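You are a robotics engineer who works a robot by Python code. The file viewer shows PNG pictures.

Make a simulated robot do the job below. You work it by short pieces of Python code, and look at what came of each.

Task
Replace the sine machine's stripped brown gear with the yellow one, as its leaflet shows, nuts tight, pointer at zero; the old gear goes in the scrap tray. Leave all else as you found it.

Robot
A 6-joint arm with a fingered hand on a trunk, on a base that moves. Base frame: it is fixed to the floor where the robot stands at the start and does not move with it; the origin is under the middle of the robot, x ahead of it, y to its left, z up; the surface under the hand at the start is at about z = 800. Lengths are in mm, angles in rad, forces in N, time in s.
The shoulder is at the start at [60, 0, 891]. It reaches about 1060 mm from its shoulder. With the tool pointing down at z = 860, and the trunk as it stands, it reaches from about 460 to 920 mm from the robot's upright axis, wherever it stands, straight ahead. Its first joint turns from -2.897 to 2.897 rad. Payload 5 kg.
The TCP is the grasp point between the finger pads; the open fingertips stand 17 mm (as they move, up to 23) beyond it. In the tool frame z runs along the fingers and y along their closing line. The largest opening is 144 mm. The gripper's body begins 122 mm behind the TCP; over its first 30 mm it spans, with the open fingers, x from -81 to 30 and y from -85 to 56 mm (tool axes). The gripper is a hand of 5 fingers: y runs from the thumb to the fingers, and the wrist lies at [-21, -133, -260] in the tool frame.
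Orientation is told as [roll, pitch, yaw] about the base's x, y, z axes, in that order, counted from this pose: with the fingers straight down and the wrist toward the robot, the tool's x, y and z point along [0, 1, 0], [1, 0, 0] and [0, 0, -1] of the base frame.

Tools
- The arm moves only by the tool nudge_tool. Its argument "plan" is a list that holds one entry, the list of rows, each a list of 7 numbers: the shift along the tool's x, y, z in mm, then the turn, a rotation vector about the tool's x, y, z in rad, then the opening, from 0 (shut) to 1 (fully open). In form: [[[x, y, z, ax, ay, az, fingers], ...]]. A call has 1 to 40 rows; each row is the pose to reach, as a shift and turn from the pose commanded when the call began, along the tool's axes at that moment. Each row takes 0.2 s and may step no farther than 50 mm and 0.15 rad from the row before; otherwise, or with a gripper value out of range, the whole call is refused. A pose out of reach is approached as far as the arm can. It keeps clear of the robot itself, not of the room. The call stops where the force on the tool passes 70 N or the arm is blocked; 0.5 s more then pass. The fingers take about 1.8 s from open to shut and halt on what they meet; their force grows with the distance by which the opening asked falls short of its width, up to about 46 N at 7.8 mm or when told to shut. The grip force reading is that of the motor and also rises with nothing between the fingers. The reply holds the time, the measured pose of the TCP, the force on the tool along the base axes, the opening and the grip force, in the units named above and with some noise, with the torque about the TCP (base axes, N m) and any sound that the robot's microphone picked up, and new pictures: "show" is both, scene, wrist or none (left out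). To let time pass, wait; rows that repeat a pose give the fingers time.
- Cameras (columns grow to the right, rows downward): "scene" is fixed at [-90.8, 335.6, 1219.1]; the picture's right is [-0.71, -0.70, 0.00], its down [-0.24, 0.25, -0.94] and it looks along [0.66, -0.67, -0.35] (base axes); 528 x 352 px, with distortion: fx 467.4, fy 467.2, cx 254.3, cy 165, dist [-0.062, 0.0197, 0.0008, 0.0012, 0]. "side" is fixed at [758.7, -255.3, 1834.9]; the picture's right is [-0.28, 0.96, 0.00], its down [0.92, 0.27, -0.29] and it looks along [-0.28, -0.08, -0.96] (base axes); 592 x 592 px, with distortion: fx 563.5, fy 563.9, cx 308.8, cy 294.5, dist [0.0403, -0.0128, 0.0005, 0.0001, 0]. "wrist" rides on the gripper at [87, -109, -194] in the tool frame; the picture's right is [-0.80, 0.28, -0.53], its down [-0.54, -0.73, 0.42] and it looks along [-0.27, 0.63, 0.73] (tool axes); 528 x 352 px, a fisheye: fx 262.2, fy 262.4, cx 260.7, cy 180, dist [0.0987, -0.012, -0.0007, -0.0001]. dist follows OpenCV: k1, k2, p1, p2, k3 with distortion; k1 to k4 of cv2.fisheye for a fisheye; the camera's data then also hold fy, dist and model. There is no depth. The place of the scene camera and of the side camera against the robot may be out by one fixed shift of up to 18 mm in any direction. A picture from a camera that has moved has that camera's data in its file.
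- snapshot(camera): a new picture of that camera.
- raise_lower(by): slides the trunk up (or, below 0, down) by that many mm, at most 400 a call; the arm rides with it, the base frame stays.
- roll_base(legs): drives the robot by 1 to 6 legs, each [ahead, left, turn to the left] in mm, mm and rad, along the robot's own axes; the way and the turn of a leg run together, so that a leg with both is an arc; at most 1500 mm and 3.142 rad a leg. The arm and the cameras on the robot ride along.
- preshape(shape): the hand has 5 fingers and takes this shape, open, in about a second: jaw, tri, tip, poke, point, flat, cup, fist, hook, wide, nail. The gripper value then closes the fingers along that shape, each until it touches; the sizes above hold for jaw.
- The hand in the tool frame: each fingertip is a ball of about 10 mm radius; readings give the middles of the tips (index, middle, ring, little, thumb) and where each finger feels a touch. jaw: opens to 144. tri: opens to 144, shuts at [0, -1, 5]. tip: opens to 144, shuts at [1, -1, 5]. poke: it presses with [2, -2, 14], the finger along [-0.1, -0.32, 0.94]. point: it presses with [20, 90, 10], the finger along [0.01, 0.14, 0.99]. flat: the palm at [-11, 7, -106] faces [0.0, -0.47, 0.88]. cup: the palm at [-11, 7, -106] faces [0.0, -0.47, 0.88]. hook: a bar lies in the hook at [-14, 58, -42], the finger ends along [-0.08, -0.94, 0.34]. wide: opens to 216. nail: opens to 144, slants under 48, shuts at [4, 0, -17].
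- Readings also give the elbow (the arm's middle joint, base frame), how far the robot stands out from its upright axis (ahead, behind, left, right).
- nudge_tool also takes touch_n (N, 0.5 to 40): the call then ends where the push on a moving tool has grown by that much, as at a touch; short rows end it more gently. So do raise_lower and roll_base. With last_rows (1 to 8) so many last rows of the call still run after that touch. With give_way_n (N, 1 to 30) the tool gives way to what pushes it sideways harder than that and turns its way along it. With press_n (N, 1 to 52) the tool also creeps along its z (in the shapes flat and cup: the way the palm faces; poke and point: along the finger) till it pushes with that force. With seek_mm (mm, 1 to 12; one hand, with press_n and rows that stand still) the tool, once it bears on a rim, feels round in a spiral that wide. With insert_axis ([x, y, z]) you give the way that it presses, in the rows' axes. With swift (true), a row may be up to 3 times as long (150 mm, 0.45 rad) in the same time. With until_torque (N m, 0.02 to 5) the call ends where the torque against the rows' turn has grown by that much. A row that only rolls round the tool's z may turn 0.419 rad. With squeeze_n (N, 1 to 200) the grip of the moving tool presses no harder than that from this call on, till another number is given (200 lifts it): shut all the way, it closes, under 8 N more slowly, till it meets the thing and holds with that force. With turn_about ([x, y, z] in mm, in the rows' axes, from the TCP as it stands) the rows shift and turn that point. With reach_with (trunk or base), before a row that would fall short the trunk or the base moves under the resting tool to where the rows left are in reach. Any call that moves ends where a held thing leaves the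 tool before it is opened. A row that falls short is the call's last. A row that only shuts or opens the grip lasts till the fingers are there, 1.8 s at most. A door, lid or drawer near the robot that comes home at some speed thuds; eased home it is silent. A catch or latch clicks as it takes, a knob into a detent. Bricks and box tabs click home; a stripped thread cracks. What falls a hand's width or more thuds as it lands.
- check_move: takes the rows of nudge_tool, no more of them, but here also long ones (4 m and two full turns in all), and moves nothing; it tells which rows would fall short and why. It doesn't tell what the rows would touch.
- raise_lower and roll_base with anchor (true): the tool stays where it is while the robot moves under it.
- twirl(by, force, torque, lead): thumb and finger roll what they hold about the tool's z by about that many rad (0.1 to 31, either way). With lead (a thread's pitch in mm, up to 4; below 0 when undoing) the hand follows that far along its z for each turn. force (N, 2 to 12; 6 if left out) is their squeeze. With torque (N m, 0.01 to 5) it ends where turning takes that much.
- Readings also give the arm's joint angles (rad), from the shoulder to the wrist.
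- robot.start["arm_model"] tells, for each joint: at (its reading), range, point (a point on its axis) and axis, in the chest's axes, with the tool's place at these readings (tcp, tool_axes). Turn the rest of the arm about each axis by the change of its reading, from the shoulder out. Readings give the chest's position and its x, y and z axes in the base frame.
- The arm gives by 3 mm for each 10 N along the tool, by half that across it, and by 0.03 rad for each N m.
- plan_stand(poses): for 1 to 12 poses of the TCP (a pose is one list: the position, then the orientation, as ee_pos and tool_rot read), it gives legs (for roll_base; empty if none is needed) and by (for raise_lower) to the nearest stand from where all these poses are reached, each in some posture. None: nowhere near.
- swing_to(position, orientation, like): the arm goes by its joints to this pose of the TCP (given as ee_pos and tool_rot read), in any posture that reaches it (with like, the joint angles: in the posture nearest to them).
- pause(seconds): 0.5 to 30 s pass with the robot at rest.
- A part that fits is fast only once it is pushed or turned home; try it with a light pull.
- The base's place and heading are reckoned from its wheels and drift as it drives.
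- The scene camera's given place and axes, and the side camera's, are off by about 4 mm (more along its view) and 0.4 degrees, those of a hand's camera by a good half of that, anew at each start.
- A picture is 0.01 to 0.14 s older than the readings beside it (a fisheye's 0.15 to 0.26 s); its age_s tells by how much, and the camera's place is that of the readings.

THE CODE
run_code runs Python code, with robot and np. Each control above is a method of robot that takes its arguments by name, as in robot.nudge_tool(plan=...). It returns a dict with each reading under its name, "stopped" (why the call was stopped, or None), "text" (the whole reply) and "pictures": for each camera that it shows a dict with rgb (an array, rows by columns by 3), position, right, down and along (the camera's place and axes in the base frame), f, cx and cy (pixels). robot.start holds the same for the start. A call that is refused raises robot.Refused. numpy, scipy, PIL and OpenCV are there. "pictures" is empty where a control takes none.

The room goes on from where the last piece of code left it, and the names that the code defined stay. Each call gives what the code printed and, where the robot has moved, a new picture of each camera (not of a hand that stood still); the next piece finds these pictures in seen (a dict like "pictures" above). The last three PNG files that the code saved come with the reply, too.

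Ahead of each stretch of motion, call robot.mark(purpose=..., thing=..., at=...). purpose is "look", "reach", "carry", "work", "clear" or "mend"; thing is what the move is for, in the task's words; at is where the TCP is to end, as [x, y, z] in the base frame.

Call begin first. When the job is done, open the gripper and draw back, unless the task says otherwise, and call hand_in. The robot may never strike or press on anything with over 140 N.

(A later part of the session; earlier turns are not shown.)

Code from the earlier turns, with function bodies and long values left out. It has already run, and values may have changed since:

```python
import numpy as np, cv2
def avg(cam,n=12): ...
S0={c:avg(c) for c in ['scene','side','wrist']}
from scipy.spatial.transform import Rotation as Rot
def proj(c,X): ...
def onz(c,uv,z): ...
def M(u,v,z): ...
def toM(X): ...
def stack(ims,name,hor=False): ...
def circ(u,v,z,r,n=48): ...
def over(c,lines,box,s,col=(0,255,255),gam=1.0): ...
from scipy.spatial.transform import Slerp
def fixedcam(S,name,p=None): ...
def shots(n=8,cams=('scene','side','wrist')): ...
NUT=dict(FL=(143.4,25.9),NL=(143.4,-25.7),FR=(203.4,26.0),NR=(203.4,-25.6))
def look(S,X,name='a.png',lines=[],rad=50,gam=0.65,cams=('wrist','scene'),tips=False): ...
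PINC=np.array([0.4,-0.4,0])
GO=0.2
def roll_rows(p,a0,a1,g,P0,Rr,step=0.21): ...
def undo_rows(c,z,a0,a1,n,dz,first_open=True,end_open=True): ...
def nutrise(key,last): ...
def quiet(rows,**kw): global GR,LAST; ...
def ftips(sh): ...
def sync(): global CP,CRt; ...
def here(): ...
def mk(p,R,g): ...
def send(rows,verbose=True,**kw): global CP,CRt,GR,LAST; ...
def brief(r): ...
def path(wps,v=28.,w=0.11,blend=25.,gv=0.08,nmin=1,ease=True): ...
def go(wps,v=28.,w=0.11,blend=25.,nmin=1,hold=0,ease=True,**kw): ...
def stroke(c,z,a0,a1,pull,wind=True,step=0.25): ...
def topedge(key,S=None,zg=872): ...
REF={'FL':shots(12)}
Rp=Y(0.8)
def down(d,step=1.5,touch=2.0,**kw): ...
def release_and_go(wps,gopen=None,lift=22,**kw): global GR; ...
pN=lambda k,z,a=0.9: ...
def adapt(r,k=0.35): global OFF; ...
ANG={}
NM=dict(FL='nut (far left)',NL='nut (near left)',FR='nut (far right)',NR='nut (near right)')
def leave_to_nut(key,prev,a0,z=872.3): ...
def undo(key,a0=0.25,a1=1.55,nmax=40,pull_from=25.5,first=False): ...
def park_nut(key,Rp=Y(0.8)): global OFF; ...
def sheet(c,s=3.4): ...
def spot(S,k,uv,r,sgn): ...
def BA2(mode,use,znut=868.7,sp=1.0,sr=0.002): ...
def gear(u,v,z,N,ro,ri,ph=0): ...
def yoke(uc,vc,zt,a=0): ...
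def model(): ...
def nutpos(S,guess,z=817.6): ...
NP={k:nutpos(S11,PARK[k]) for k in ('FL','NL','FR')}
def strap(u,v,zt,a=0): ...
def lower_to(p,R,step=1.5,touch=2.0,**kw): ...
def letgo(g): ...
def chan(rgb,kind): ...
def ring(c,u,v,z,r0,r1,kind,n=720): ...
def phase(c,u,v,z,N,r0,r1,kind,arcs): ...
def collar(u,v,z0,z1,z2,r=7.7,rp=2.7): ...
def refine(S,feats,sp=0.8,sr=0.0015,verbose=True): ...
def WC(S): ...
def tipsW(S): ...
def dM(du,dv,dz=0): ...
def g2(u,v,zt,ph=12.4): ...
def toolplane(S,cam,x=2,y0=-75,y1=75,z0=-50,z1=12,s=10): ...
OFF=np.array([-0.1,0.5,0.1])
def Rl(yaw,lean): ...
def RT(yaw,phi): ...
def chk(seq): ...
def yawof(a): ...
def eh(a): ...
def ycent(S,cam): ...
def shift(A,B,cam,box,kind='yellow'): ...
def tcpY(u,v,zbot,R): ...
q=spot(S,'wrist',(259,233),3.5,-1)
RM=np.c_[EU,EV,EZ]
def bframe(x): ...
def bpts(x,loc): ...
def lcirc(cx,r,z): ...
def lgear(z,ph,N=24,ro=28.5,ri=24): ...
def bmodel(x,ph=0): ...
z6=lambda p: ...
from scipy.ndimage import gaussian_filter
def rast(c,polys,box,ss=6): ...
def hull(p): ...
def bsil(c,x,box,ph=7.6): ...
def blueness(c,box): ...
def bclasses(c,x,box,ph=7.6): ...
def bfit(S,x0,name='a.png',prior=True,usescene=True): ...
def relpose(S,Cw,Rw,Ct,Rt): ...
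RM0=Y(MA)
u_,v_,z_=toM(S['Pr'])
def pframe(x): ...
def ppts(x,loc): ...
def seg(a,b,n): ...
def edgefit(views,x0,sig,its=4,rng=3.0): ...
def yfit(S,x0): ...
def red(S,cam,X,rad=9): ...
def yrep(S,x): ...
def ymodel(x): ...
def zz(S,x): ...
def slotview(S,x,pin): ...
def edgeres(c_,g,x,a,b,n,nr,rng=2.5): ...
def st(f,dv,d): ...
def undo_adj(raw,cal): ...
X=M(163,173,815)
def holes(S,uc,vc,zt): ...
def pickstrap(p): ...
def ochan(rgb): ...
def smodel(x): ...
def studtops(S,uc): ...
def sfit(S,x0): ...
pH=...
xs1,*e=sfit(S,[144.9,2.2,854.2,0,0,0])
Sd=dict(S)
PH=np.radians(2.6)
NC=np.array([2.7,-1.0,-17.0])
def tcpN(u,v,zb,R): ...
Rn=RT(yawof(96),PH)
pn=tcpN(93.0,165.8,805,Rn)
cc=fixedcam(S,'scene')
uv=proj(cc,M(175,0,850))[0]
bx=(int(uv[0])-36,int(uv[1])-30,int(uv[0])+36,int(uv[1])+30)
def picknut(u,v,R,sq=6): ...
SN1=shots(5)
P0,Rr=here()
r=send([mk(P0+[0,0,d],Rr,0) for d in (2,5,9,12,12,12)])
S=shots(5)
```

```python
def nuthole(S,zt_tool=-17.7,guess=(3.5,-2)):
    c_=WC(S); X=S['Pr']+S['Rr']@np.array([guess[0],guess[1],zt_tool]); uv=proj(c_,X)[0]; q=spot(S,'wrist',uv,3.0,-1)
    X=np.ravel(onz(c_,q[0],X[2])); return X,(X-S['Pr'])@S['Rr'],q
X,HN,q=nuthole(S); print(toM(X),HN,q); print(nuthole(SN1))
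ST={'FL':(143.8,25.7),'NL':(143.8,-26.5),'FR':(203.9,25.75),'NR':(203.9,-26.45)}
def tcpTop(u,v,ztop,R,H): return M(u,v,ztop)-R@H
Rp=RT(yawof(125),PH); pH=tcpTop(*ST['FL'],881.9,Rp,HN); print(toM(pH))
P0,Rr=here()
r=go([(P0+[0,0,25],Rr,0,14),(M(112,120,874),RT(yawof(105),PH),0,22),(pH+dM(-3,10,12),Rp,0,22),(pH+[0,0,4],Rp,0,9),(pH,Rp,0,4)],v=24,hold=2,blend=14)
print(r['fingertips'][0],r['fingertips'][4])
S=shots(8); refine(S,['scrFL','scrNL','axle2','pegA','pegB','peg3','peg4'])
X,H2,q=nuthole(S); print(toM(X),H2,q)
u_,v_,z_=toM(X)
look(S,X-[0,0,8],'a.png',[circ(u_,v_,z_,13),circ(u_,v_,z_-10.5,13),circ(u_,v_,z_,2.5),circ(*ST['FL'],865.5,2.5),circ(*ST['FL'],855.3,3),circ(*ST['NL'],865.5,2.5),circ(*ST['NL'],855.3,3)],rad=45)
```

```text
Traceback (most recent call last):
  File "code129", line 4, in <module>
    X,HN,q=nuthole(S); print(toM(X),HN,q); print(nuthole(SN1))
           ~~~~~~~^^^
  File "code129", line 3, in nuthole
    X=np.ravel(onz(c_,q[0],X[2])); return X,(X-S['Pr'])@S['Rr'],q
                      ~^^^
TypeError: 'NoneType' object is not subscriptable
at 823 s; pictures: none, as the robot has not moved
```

```python
def nuthole(S,zt_tool=-17.7,guess=(3.5,-2),h=5):
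    c_=WC(S); X=S['Pr']+S['Rr']@np.array([guess[0],guess[1],zt_tool]); uv=proj(c_,X)[0]; g=gaussian_filter(chan(c_['rgb'],'gray'),1.0)
    x0,y0=np.round(uv).astype(int); w=g[y0-h:y0+h+1,x0-h:x0+h+1]; j,i=np.unravel_index(w.argmin(),w.shape); q=np.array([x0-h+i,y0-h+j],float); g=chan(c_['rgb'],'gray')
    for it in range(4):
        x0,y0=np.round(q).astype(int); yy,xx=np.mgrid[y0-7:y0+8,x0-7:x0+8]; p=g[y0-7:y0+8,x0-7:x0+8]; d_=np.hypot(xx-q[0],yy-q[1]); m=(d_>4.6)&(d_<6.5)
        Aa=np.c_[np.ones(m.sum()),xx[m]-q[0],yy[m]-q[1]]; k=np.linalg.lstsq(Aa,p[m],rcond=None)[0]; bg=k[0]+k[1]*(xx-q[0])+k[2]*(yy-q[1])
        w=np.clip((bg-p)/max((bg-p)[d_<2].max(),1e-3),0,0.6)*(d_<4.6); w[w<0.15]=0; q=np.array([(w*xx).sum(),(w*yy).sum()])/w.sum()
    X=np.ravel(onz(c_,q,X[2])); return X,(X-S['Pr'])@S['Rr'],q
X,HN,q=nuthole(S); print(toM(X),HN,q); X1,H1,q1=nuthole(SN1); print(toM(X1),H1,q1)
# the same estimator on the tight nuts, from the first pictures
for k in ('FL','NL','FR','NR'):
    Rk=REF[k]
    if 'Pr' not in Rk: refine(Rk,['scrFL','scrNL','axle2','pegA','pegB','peg3','peg4'],verbose=False)
    Xk,Hk,qk=nuthole(Rk,Rk['Pr'][2]-868.7,(0.3,-1)); print(k,toM(Rk['Pr']).round(1),toM(Xk).round(2),Hk.round(1))
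u_,v_,z_=toM(X)
look(S,X-[0,0,5],'a.png',[circ(u_,v_,z_,13),circ(u_,v_,z_-10.5,13),circ(u_,v_,z_,2.5)],rad=30)
u_,v_,z_=toM(Xk)
look(Rk,Xk-[0,0,5],'b.png',[circ(u_,v_,z_,13),circ(u_,v_,z_-10.5,13),circ(u_,v_,z_,2.5)],rad=30)
```

```text
[ 92.71 167.83 830.49] [  3.69   0.54 -17.59] [262.97 228.48]
[ 92.87 167.72 818.25] [  3.36   0.96 -17.57] [263.41 228.26]
FL [142.4  26.8 879.9] [138.68  30.72 868.7 ] [-4.   3.6 11.1]
NL [144.2 -22.6 879.2] [140.29 -19.54 868.69] [-3.1  3.8 10.5]
FR [201.9  29.4 877.9] [198.64  33.13 868.7 ] [-3.8  3.2  9.2]
NR [202.3 -23.6 878.5] [198.98 -21.74 868.7 ] [-1.8  3.4  9.8]
at 823 s; pictures: a.png, b.png
```

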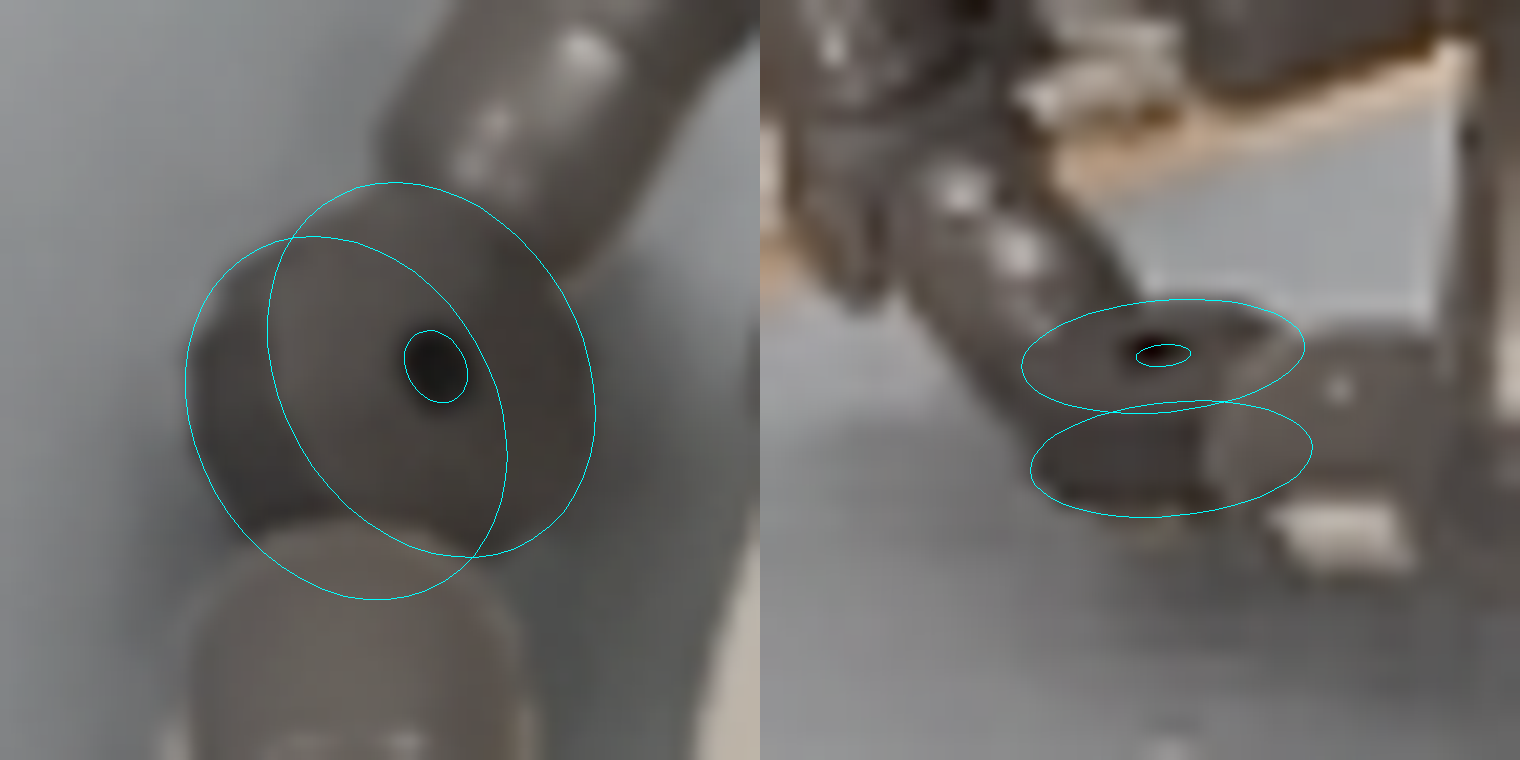

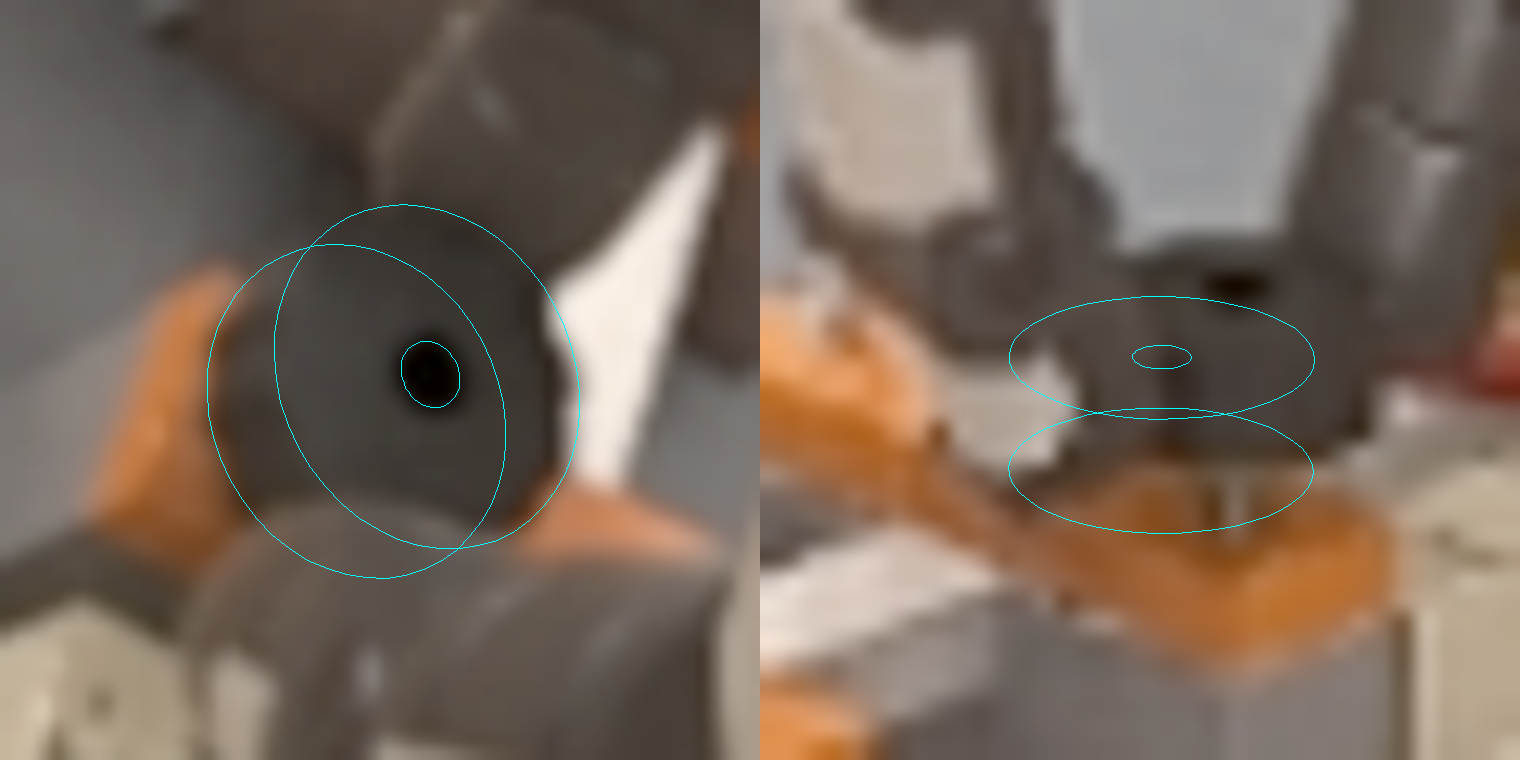

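```python
ST={'FL':(143.8,25.7),'NL':(143.8,-26.5),'FR':(203.9,25.75),'NR':(203.9,-26.45)}
def tcpTop(u,v,ztop,R,H): return M(u,v,ztop)-R@H
HN=np.array([4.0,-0.2,-18.2])
Rp=RT(yawof(125),PH); pH=tcpTop(*ST['FL'],882.4,Rp,HN); print(toM(pH))
P0,Rr=here()
r=go([(P0+[0,0,25],Rr,0,14),(M(112,120,876),RT(yawof(105),PH),0,22),(pH+dM(-3,10,12),Rp,0,22),(pH+[0,0,4],Rp,0,9),(pH,Rp,0,4)],v=24,hold=2,blend=14)
print(r['fingertips'][0],r['fingertips'][4])
S=shots(8); S['scene']=avg('scene',8); refine(S,['scrFL','scrNL','axle2','pegA','pegB','peg3','peg4'])
X,H2,q=nuthole(S,-18.2); print(toM(X),H2,q)
u_,v_,z_=toM(X)
look(S,X-[0,0,12],'a.png',[circ(u_,v_,z_,13),circ(u_,v_,z_-10.5,13),circ(u_,v_,z_,2.5),circ(*ST['FL'],865.5,2.5),circ(*ST['FL'],855.3,3),circ(*ST['NL'],865.5,2.5),circ(*ST['NL'],855.3,3)],rad=45)
```

```text
[146.49  28.83 864.23]
t827.0 M[146.8, 28.9, 864.3] rpy[0.001, -0.042, 0.567] off[-0.1, 0.2, 0.2] F[0.0, 0.3, 0.2] T[-0.03, 0.03, 0.02] w20.1 g3.4 [[4.8, 10.5, -15.9], [5.7, -13.9, -17.5]] {'mean force': [0.04, -0.07, -0.18]} 
[3.8, 18.7, -16.1] [2.4, -23.3, -17.7]
refined [147.6   27.98 864.18] vs ee [ 0.79 -0.88 -0.12] {'scrFL': [-0.1, 0.0], 'scrNL': [-0.2, -0.2], 'axle2': [-0.0, 0.0], 'pegA': [0.1, 0.2], 'pegB': [0.1, 0.1], 'peg3': [-0.5, 0.6], 'peg4': [1.8, -1.3]}
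[144.91  25.   882.29] [  3.94  -0.16 -18.13] [262.85 228.86]
at 827 s; pictures: scene, wrist, side, a.png
```

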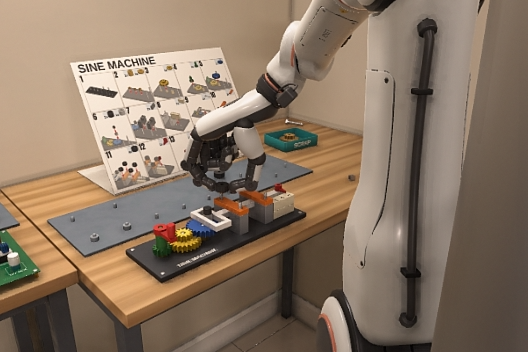

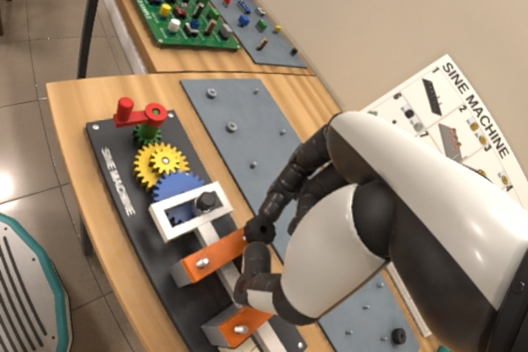

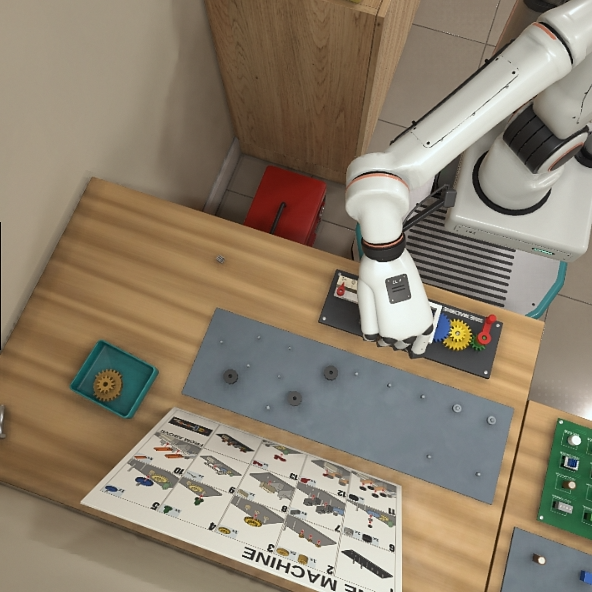

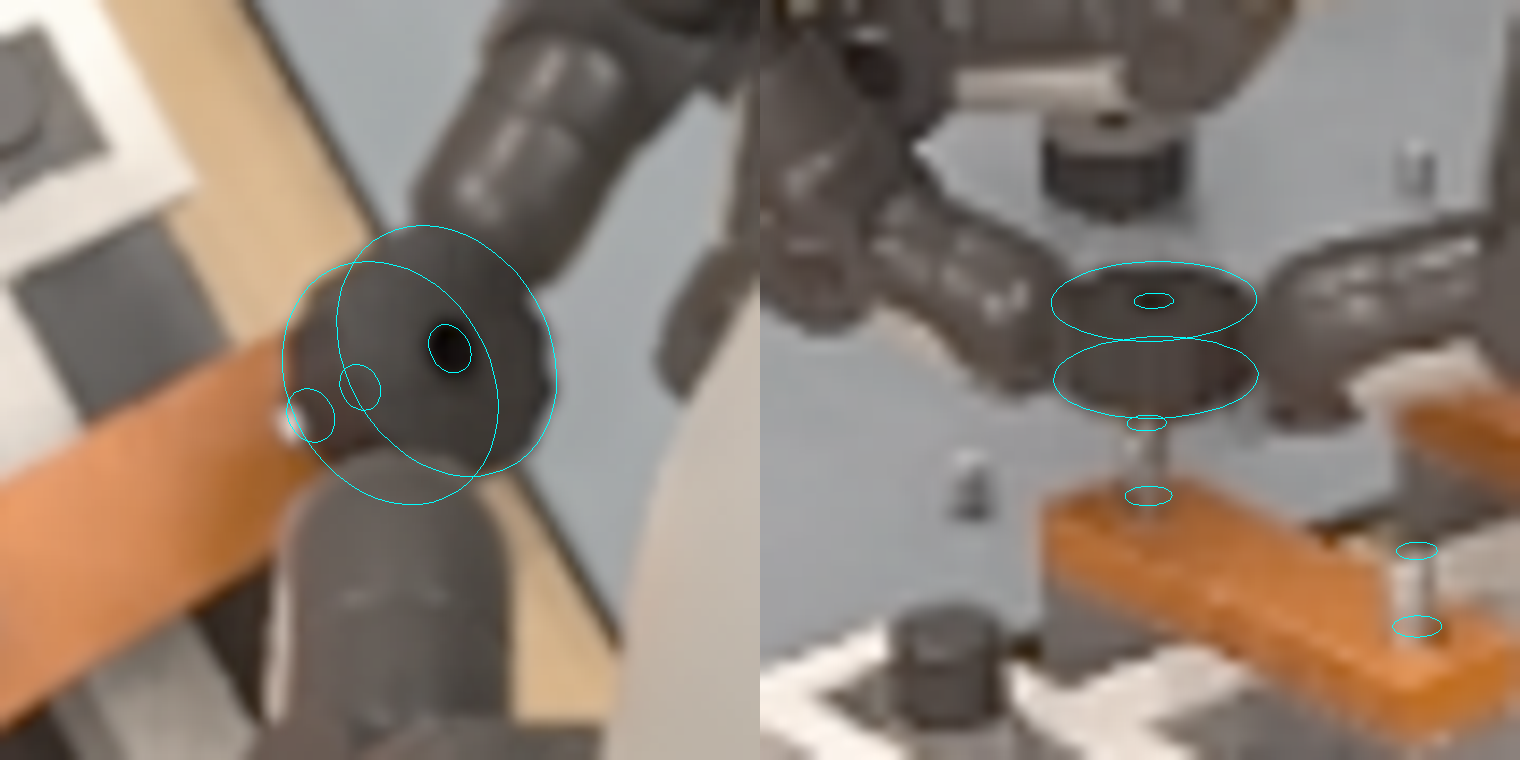

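```python
def nutdown(S,key,X,ds):
    P0,Rr=here(); dl=M(*ST[key],0)-X; dl[2]=0
    r=send([mk(P0+dl-[0,0,d],Rr,0) for d in ds],touch_n=2.2); return r
def nutlook(key,name='a.png',zt=-18.2):
    S=shots(8); S['scene']=avg('scene',6); refine(S,['scrFL','scrNL','axle2','pegA','pegB','peg3'])
    X,H2,q=nuthole(S,zt); print('nut top',toM(X).round(2),'in tool',H2.round(1),q.round(1)); u_,v_,z_=toM(X)
    look(S,X-[0,0,10],name,[circ(u_,v_,z_,13),circ(u_,v_,z_-10.5,13),circ(u_,v_,z_,2.5),circ(*ST[key],865.5,2.5),circ(*ST[key],855.3,3)],rad=42); return S,X
r=nutdown(S,'FL',X,(0.3,1.3,2.5,3.7,4.8,5.6,5.6))
S,X=nutlook('FL')
```

```text
t828.5 M[146.9, 29.4, 859.3] rpy[0.003, -0.042, 0.567] off[-0.3, -1.0, 0.8] F[-0.1, 0.4, -0.5] T[-0.01, 0.01, -0.02] w20.1 g2.9 [[5.3, 11.1, -16.1], [4.6, -14.4, -16.8]]  
refined [146.6   28.73 858.77] vs ee [-0.3  -0.64 -0.53] {'scrFL': [0.3, 0.1], 'scrNL': [-0.2, -0.3], 'axle2': [0.0, -0.1], 'pegA': [-0.3, -0.2], 'pegB': [0.1, 0.1], 'peg3': [-0.1, 0.9]}
nut top [143.9   25.76 876.88] in tool [  4.   -0.1 -18.1] [262.8 228.8]
at 829 s; pictures: scene, wrist, side, a.png
```

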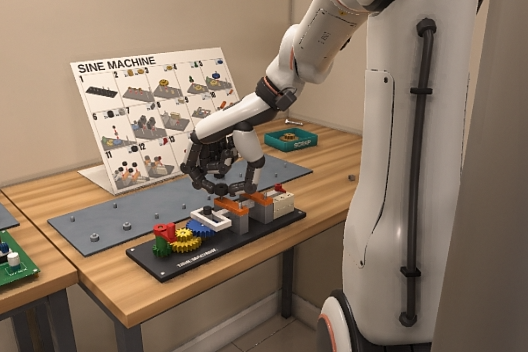

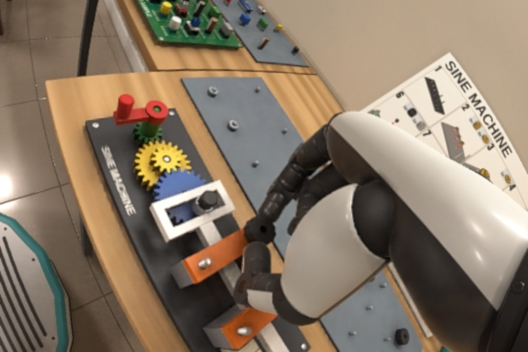

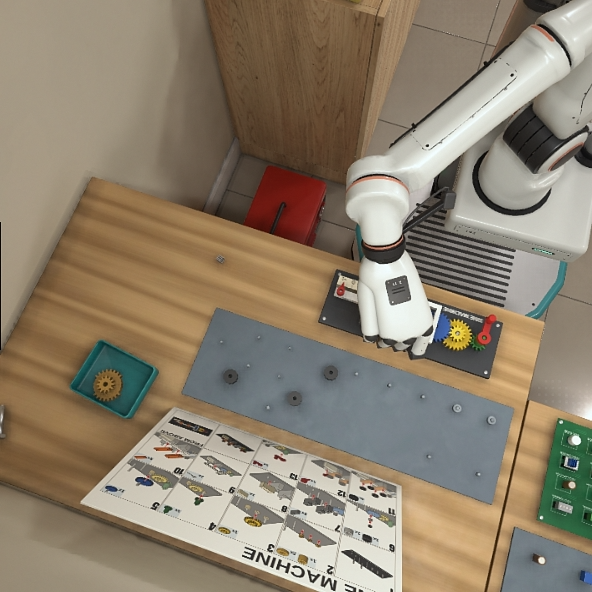

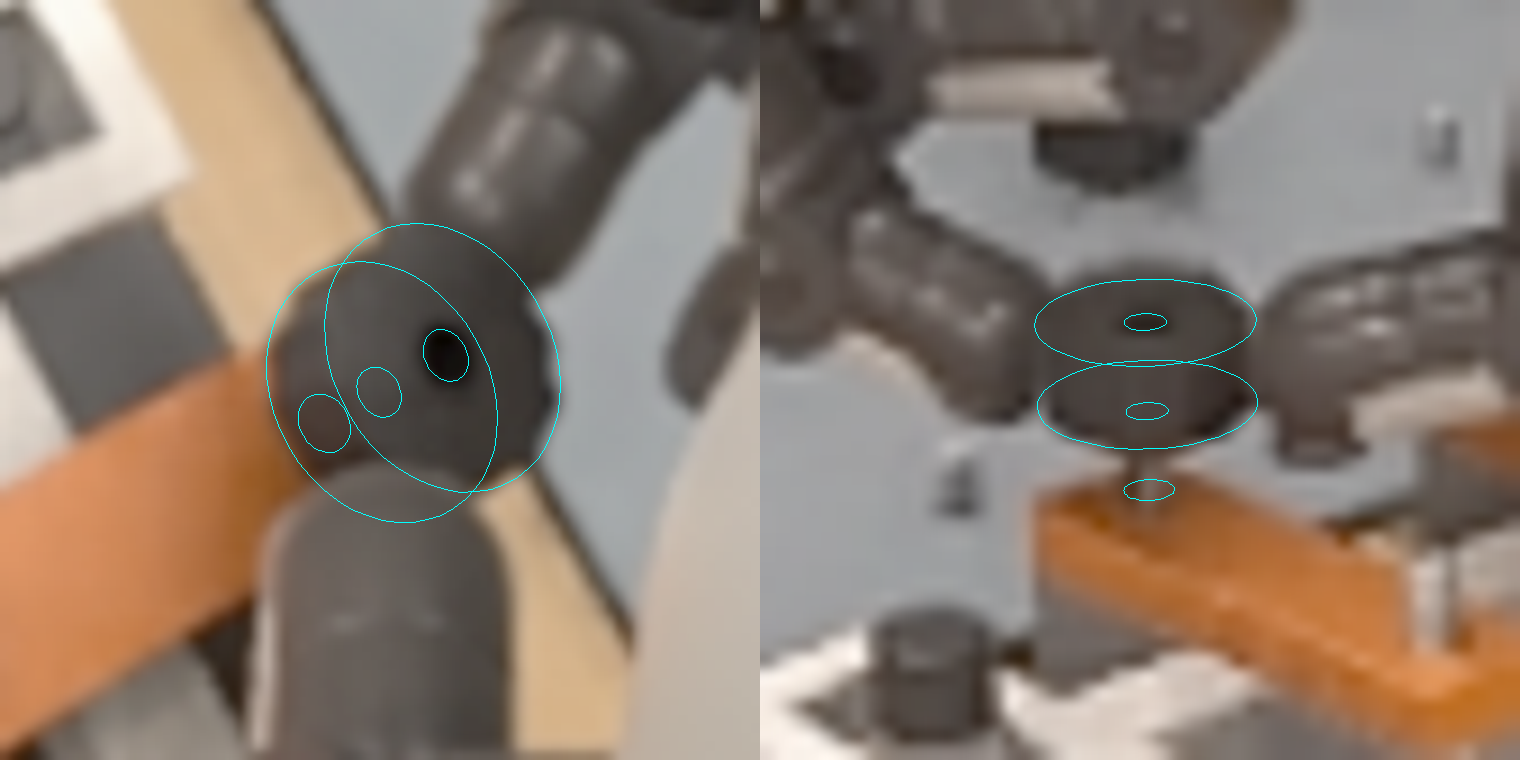

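```python
P0,Rr=here(); r=send([mk(P0-[0,0,d],Rr,0) for d in (1.3,2.7,4,5,5.5,5.5)],touch_n=2.2)
S,X=nutlook('FL')
```

```text
t830.1 M[145.7, 28.8, 854.2] rpy[0.003, -0.042, 0.567] off[-0.3, 0.7, 0.2] F[2.5, -1.2, 1.3] T[0.02, -0.02, 0.02] w20.2 g2.7 [[5.3, 11.8, -16.0], [4.6, -13.5, -16.9]]  stopped in row 6: the force on the tool changed by as much as was asked; the commanded pos
refined [146.48  28.79 853.91] vs ee [ 0.77 -0.02 -0.29] {'scrFL': [-0.0, 0.0], 'scrNL': [-0.1, -0.2], 'axle2': [0.2, 0.0], 'pegA': [0.1, -0.1], 'pegB': [0.2, -0.0], 'peg3': [-0.4, 0.6]}
nut top [143.86  26.92 872.02] in tool [  3.3   0.7 -18.1] [263.7 228.4]
at 830 s; pictures: scene, wrist, side, a.png
```

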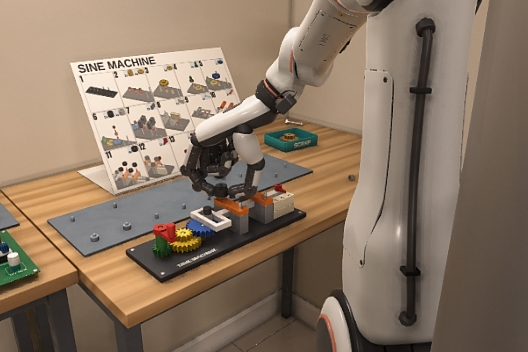

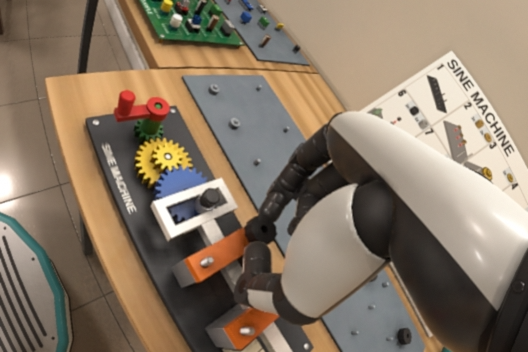

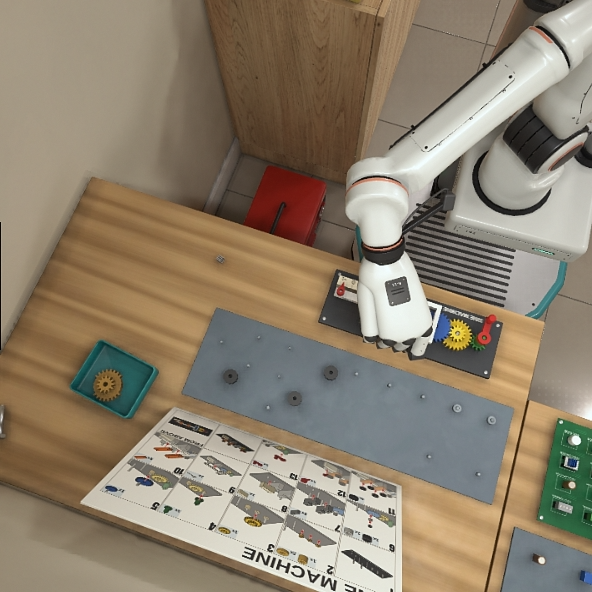

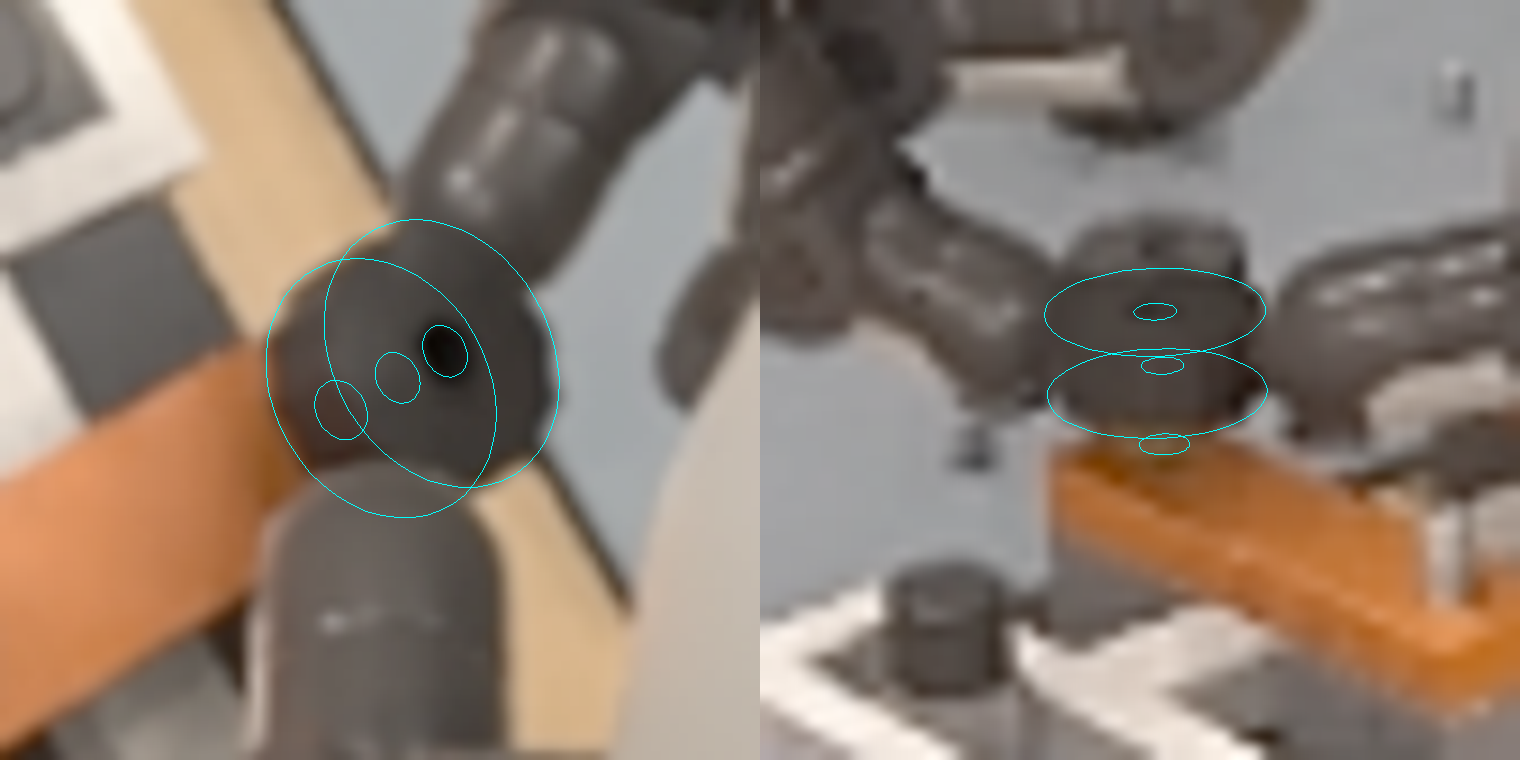

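```python
def tonut(key,u,v,ang,via):
    robot.mark(purpose='clear',thing='nut',at=(here()[0]+[0,0,28]).round(1).tolist())
    P0,Rr=here(); send([mk(P0,Rr,0.235)],verbose=False)
    R=RT(yawof(ang),PH); p=tcpN(u,v,805,R)
    robot.mark(purpose='reach',thing=NM[key],at=p.round(1).tolist())
    Rm=Slerp([0,1],Rot.from_matrix([Rr,R]))(0.6).as_matrix()
    r=go([(P0+[0,0,26],Rr,0.235,13),(M(*via,882),Rm,0.235),(p+[0,0,45],R,0.235),(p+[0,0,18],R,0.235,14)],v=32,hold=2,blend=20)
    S=shots(6); refine(S,['scrFL','scrFR','peg3','peg4','peg5','pegA','pegB'])
    Xg=(M(u,v,818.4)-S['Pr'])@S['Rr']; X,H,q=nuthole(S,Xg[2],Xg[:2]); print('nut at',toM(X).round(2))
    u_,v_,z_=toM(X); look(S,X-[0,0,3],'a.png',[circ(u_,v_,z_,13),circ(u_,v_,z_-10.5,13),circ(u_,v_,z_,2.5)],rad=50,tips=True)
    return R,S,X,S['Pr']-here()[0]
Rn,S,X,off=tonut('FR',281.6,202.7,100,(205,100)); print(RM.T@off)
look(S,M(143,26,865),'b.png',[circ(*ST['FL'],872.9,13),circ(*ST['FL'],862.4,13)],rad=35,cams=('scene','side'))
```

```text
t835.8 M[285.1, 206.2, 817.7] rpy[0.0, -0.045, 0.13] off[1.2, -0.7, -0.2] F[0.9, -1.0, 0.5] T[-0.02, -0.03, 0.0] w35.7 g0.1  {'mean force': [0.11, 0.23, 0.08]} 
refined [285.04 205.68 817.58] vs ee [-0.09 -0.54 -0.12] {'peg4': [0.1, 0.5], 'peg5': [0.1, -0.4], 'pegB': [-0.2, -0.1]}
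nut at [281.16 204.46 818.4 ]
[ 1.08  0.77 -0.38]
at 836 s; pictures: scene, wrist, side, a.png, b.png
```

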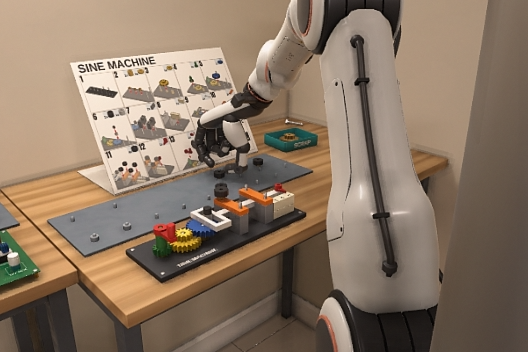

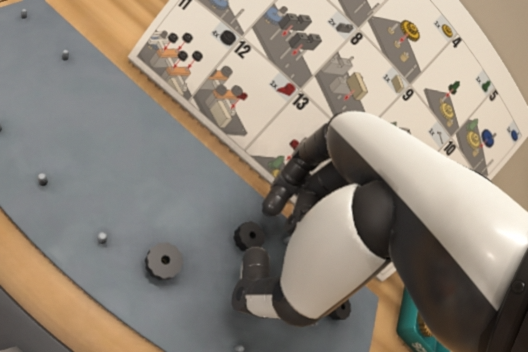

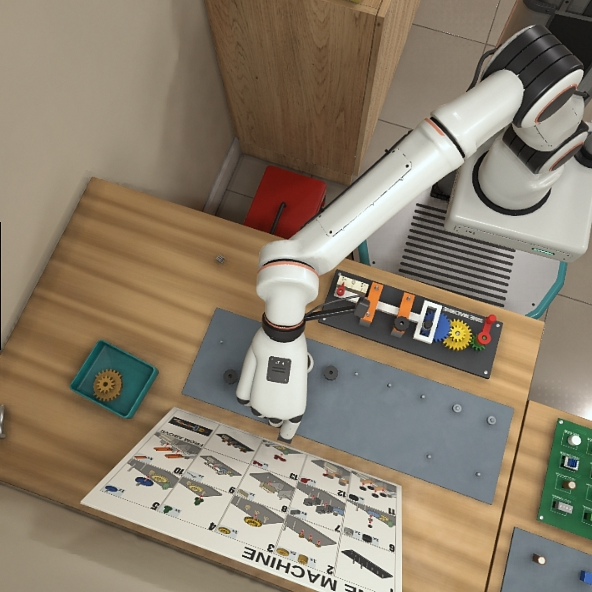

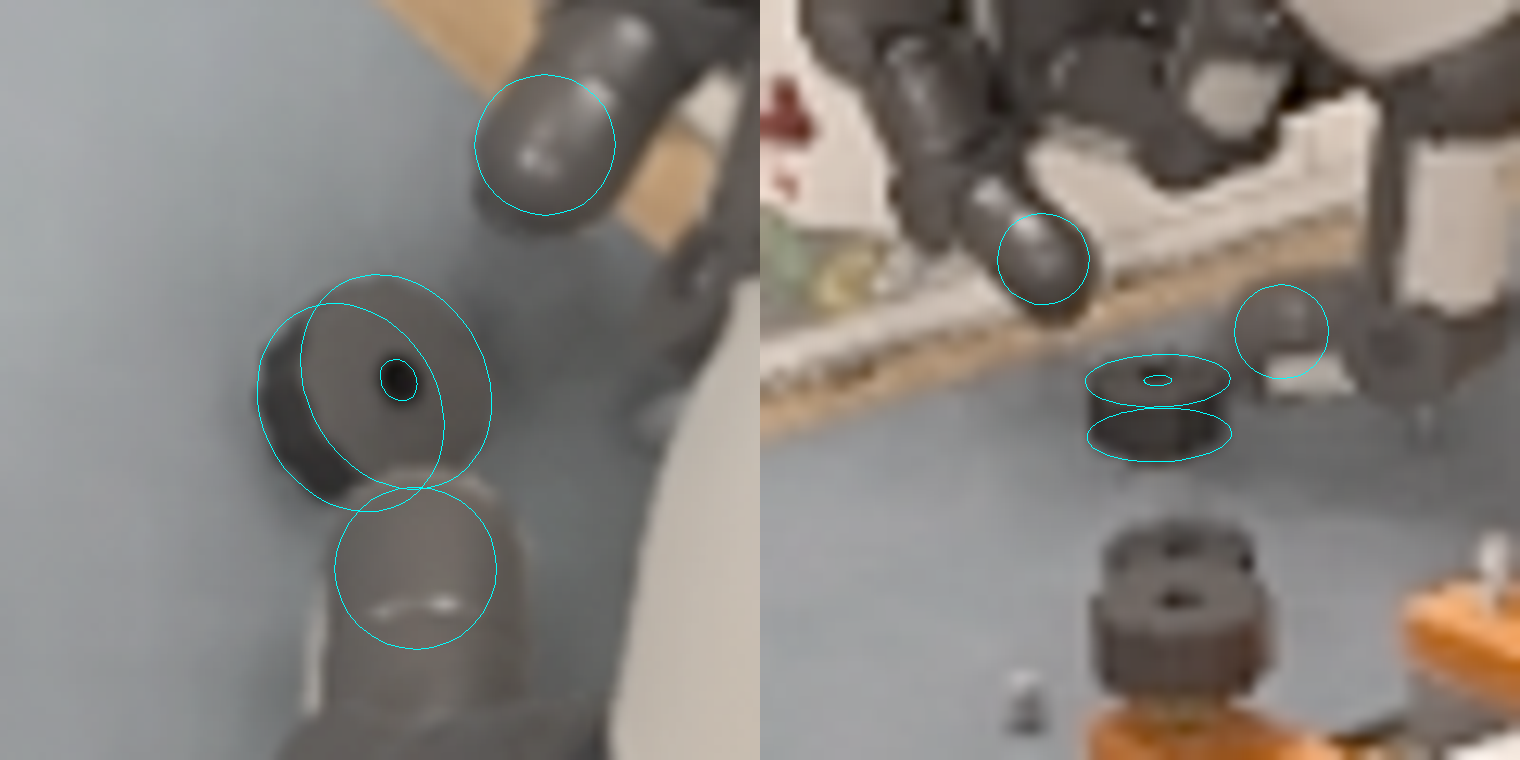

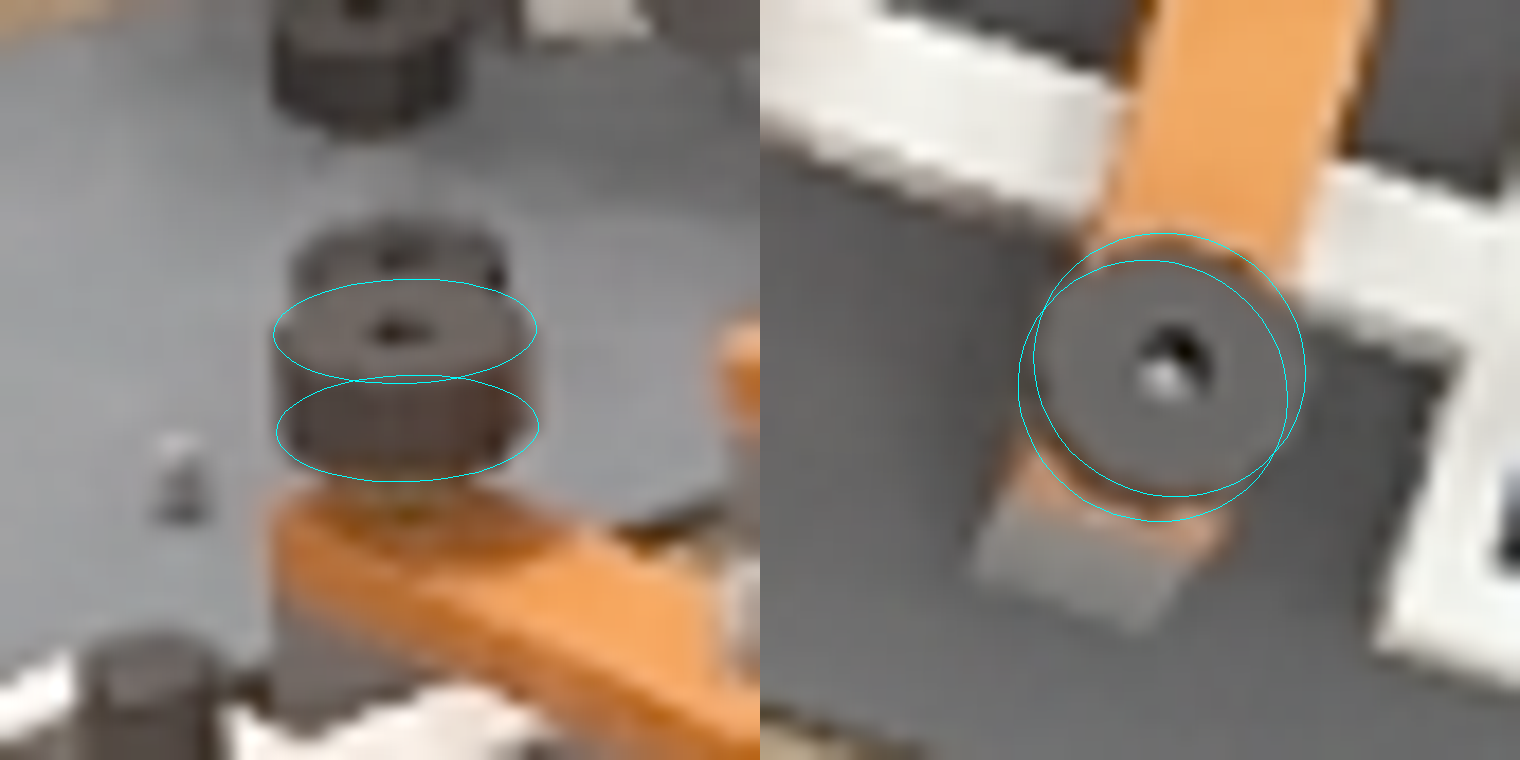

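```python
NC=np.array([3.4,-0.4,-17.0])
def fetch(key,X,off,R,ang,via):
    u_,v_,_=toM(X-off*[1,1,0]*0.8); r=picknut(u_,v_,R)
    if not(r.get('touch') and r['touch'][0] and r['touch'][4] and 18<r['width']<24): print('no hold'); return None,None
    S1=shots(4); refine(S1,['scrFL','scrFR','peg3','peg4','peg5','pegA','pegB'],verbose=False); zt=S1['Pr'][2]-818.4-0.4; _,H,q=nuthole(S1,zt); print('in hand',H.round(1),q.round(1))
    Rp=RT(yawof(ang),PH); pH=tcpTop(*ST[key],882.4,Rp,H)-dM(0.5,-0.3,0)
    robot.mark(purpose='carry',thing=NM[key],at=(pH-[0,0,9.5]).round(1).tolist())
    P0,Rr=here(); Rm=Slerp([0,1],Rot.from_matrix([Rr,Rp]))(0.6).as_matrix(); dv=M(*via,880)-pH; dv[2]=0; dv/=np.linalg.norm(dv)
    r=go([(P0+[0,0,26],Rr,0,9),(M(*via,880),Rm,0,24),(pH+10*dv+[0,0,14],Rp,0,24),(pH+[0,0,4],Rp,0,9),(pH,Rp,0,4)],v=26,hold=2,blend=14)
    return nutlook(key,zt=zt)+(zt,)
S,X,zt=fetch('FR',X,off,Rn,125,(245,120))
```

```text
t837.9 M[284.5, 206.1, 799.4] rpy[0.0, -0.045, 0.13] off[0.5, -0.7, -1.4] F[1.1, -0.7, 0.4] T[0.06, -0.01, 0.0] w35.1 g0.1 [[2.4, -28.9, -6.2]]  stopped in row 6: the force on the tool changed by as much as was asked; the commanded pos
t839.2 M[284.5, 206.1, 799.1] rpy[0.0, -0.045, 0.13] off[0.5, -0.7, -1.7] F[0.5, 0.0, 0.4] T[0.01, 0.06, -0.02] w22.6 g6.1 [[4.5, 11.1, -17.3], [3.8, -14.0, -18.0]] {'mean force': [-0.04, 0.05, 0.38]} 
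[3.5, 18.6, -16.7] [3.4, -23.2, -17.5]
in hand [  3.2   0.  -18.5] [263.9 229. ]
t842.9 M[204.9, 28.2, 864.6] rpy[0.002, -0.042, 0.567] off[-0.5, 1.2, 0.8] F[0.0, 0.0, 0.5] T[0.01, 0.01, -0.04] w19.3 g6.3 [[4.1, 11.4, -16.0], [5.3, -14.0, -16.3]] {'mean force': [0.14, 0.42, -0.02]} 
refined [206.31  27.71 864.82] vs ee [ 1.41 -0.45  0.22] {'scrFL': [-0.0, -0.0], 'scrNL': [-0.1, -0.0], 'axle2': [-0.2, -0.3], 'pegA': [-0.0, -0.0], 'pegB': [0.3, 0.1], 'peg3': [0.1, 1.0]}
nut top [204.    24.38 883.34] in tool [  3.9  -0.6 -18.6] [263.1 229.2]
at 843 s; pictures: scene, wrist, side, a.png
```

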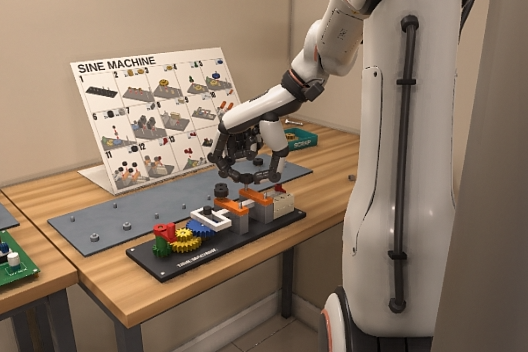

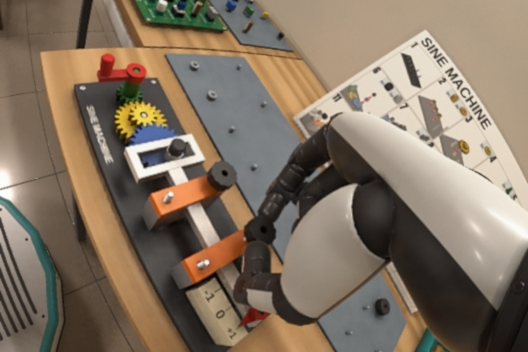

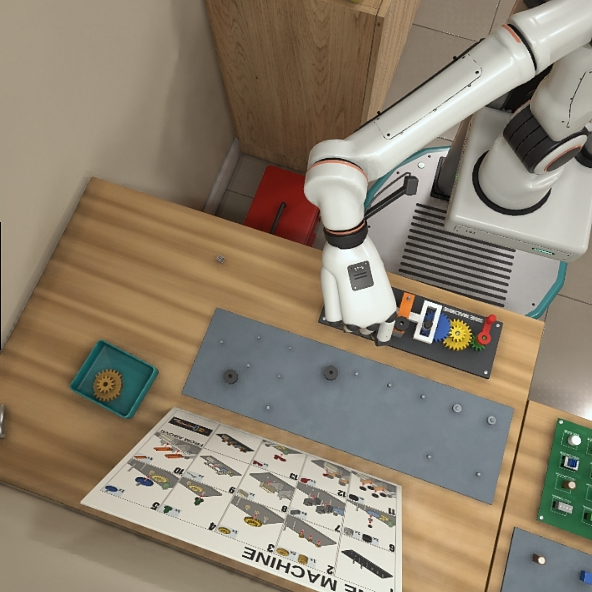

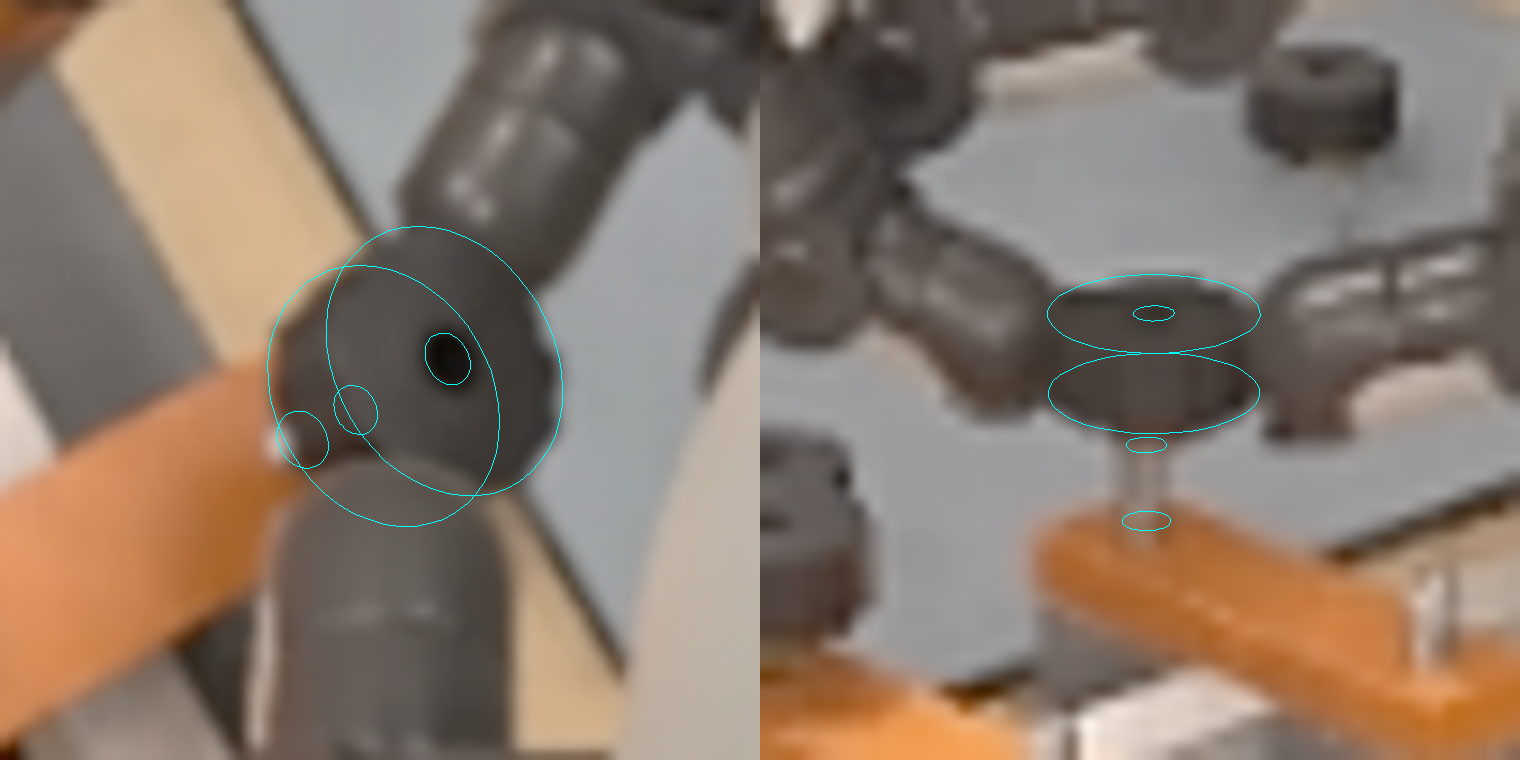

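```python
ST={'FL':(143.9,26.0),'NL':(143.9,-26.2),'FR':(203.9,25.95),'NR':(203.9,-26.25)}
r=nutdown(S,'FR',X+dM(0,0.45,-0.6),(0.3,1.3,2.5,3.8,5.2,6.8,8.4,9.6,10.4,10.4))
S,X=nutlook('FR',zt=zt)
```

```text
t845.4 M[206.7, 29.3, 854.2] rpy[0.0, -0.042, 0.565] off[-0.9, -0.2, -0.2] F[-0.2, 0.1, -0.8] T[-0.01, 0.0, -0.05] w19.6 g6.1 [[4.1, 11.0, -16.2], [4.6, -12.8, -17.3]]  stopped in row 10: the force on the tool changed by as much as was asked; the commanded po
refined [206.02  29.33 854.78] vs ee [-0.64 -0.01  0.58] {'scrFL': [0.2, -0.0], 'scrNL': [-0.1, -0.2], 'axle2': [0.0, -0.1], 'pegA': [0.2, -0.1], 'pegB': [0.1, 0.0], 'peg3': [-0.3, 0.7]}
nut top [203.88  26.02 873.3 ] in tool [  3.7  -0.7 -18.6] [263.2 229.4]
at 845 s; pictures: scene, wrist, side, a.png
```

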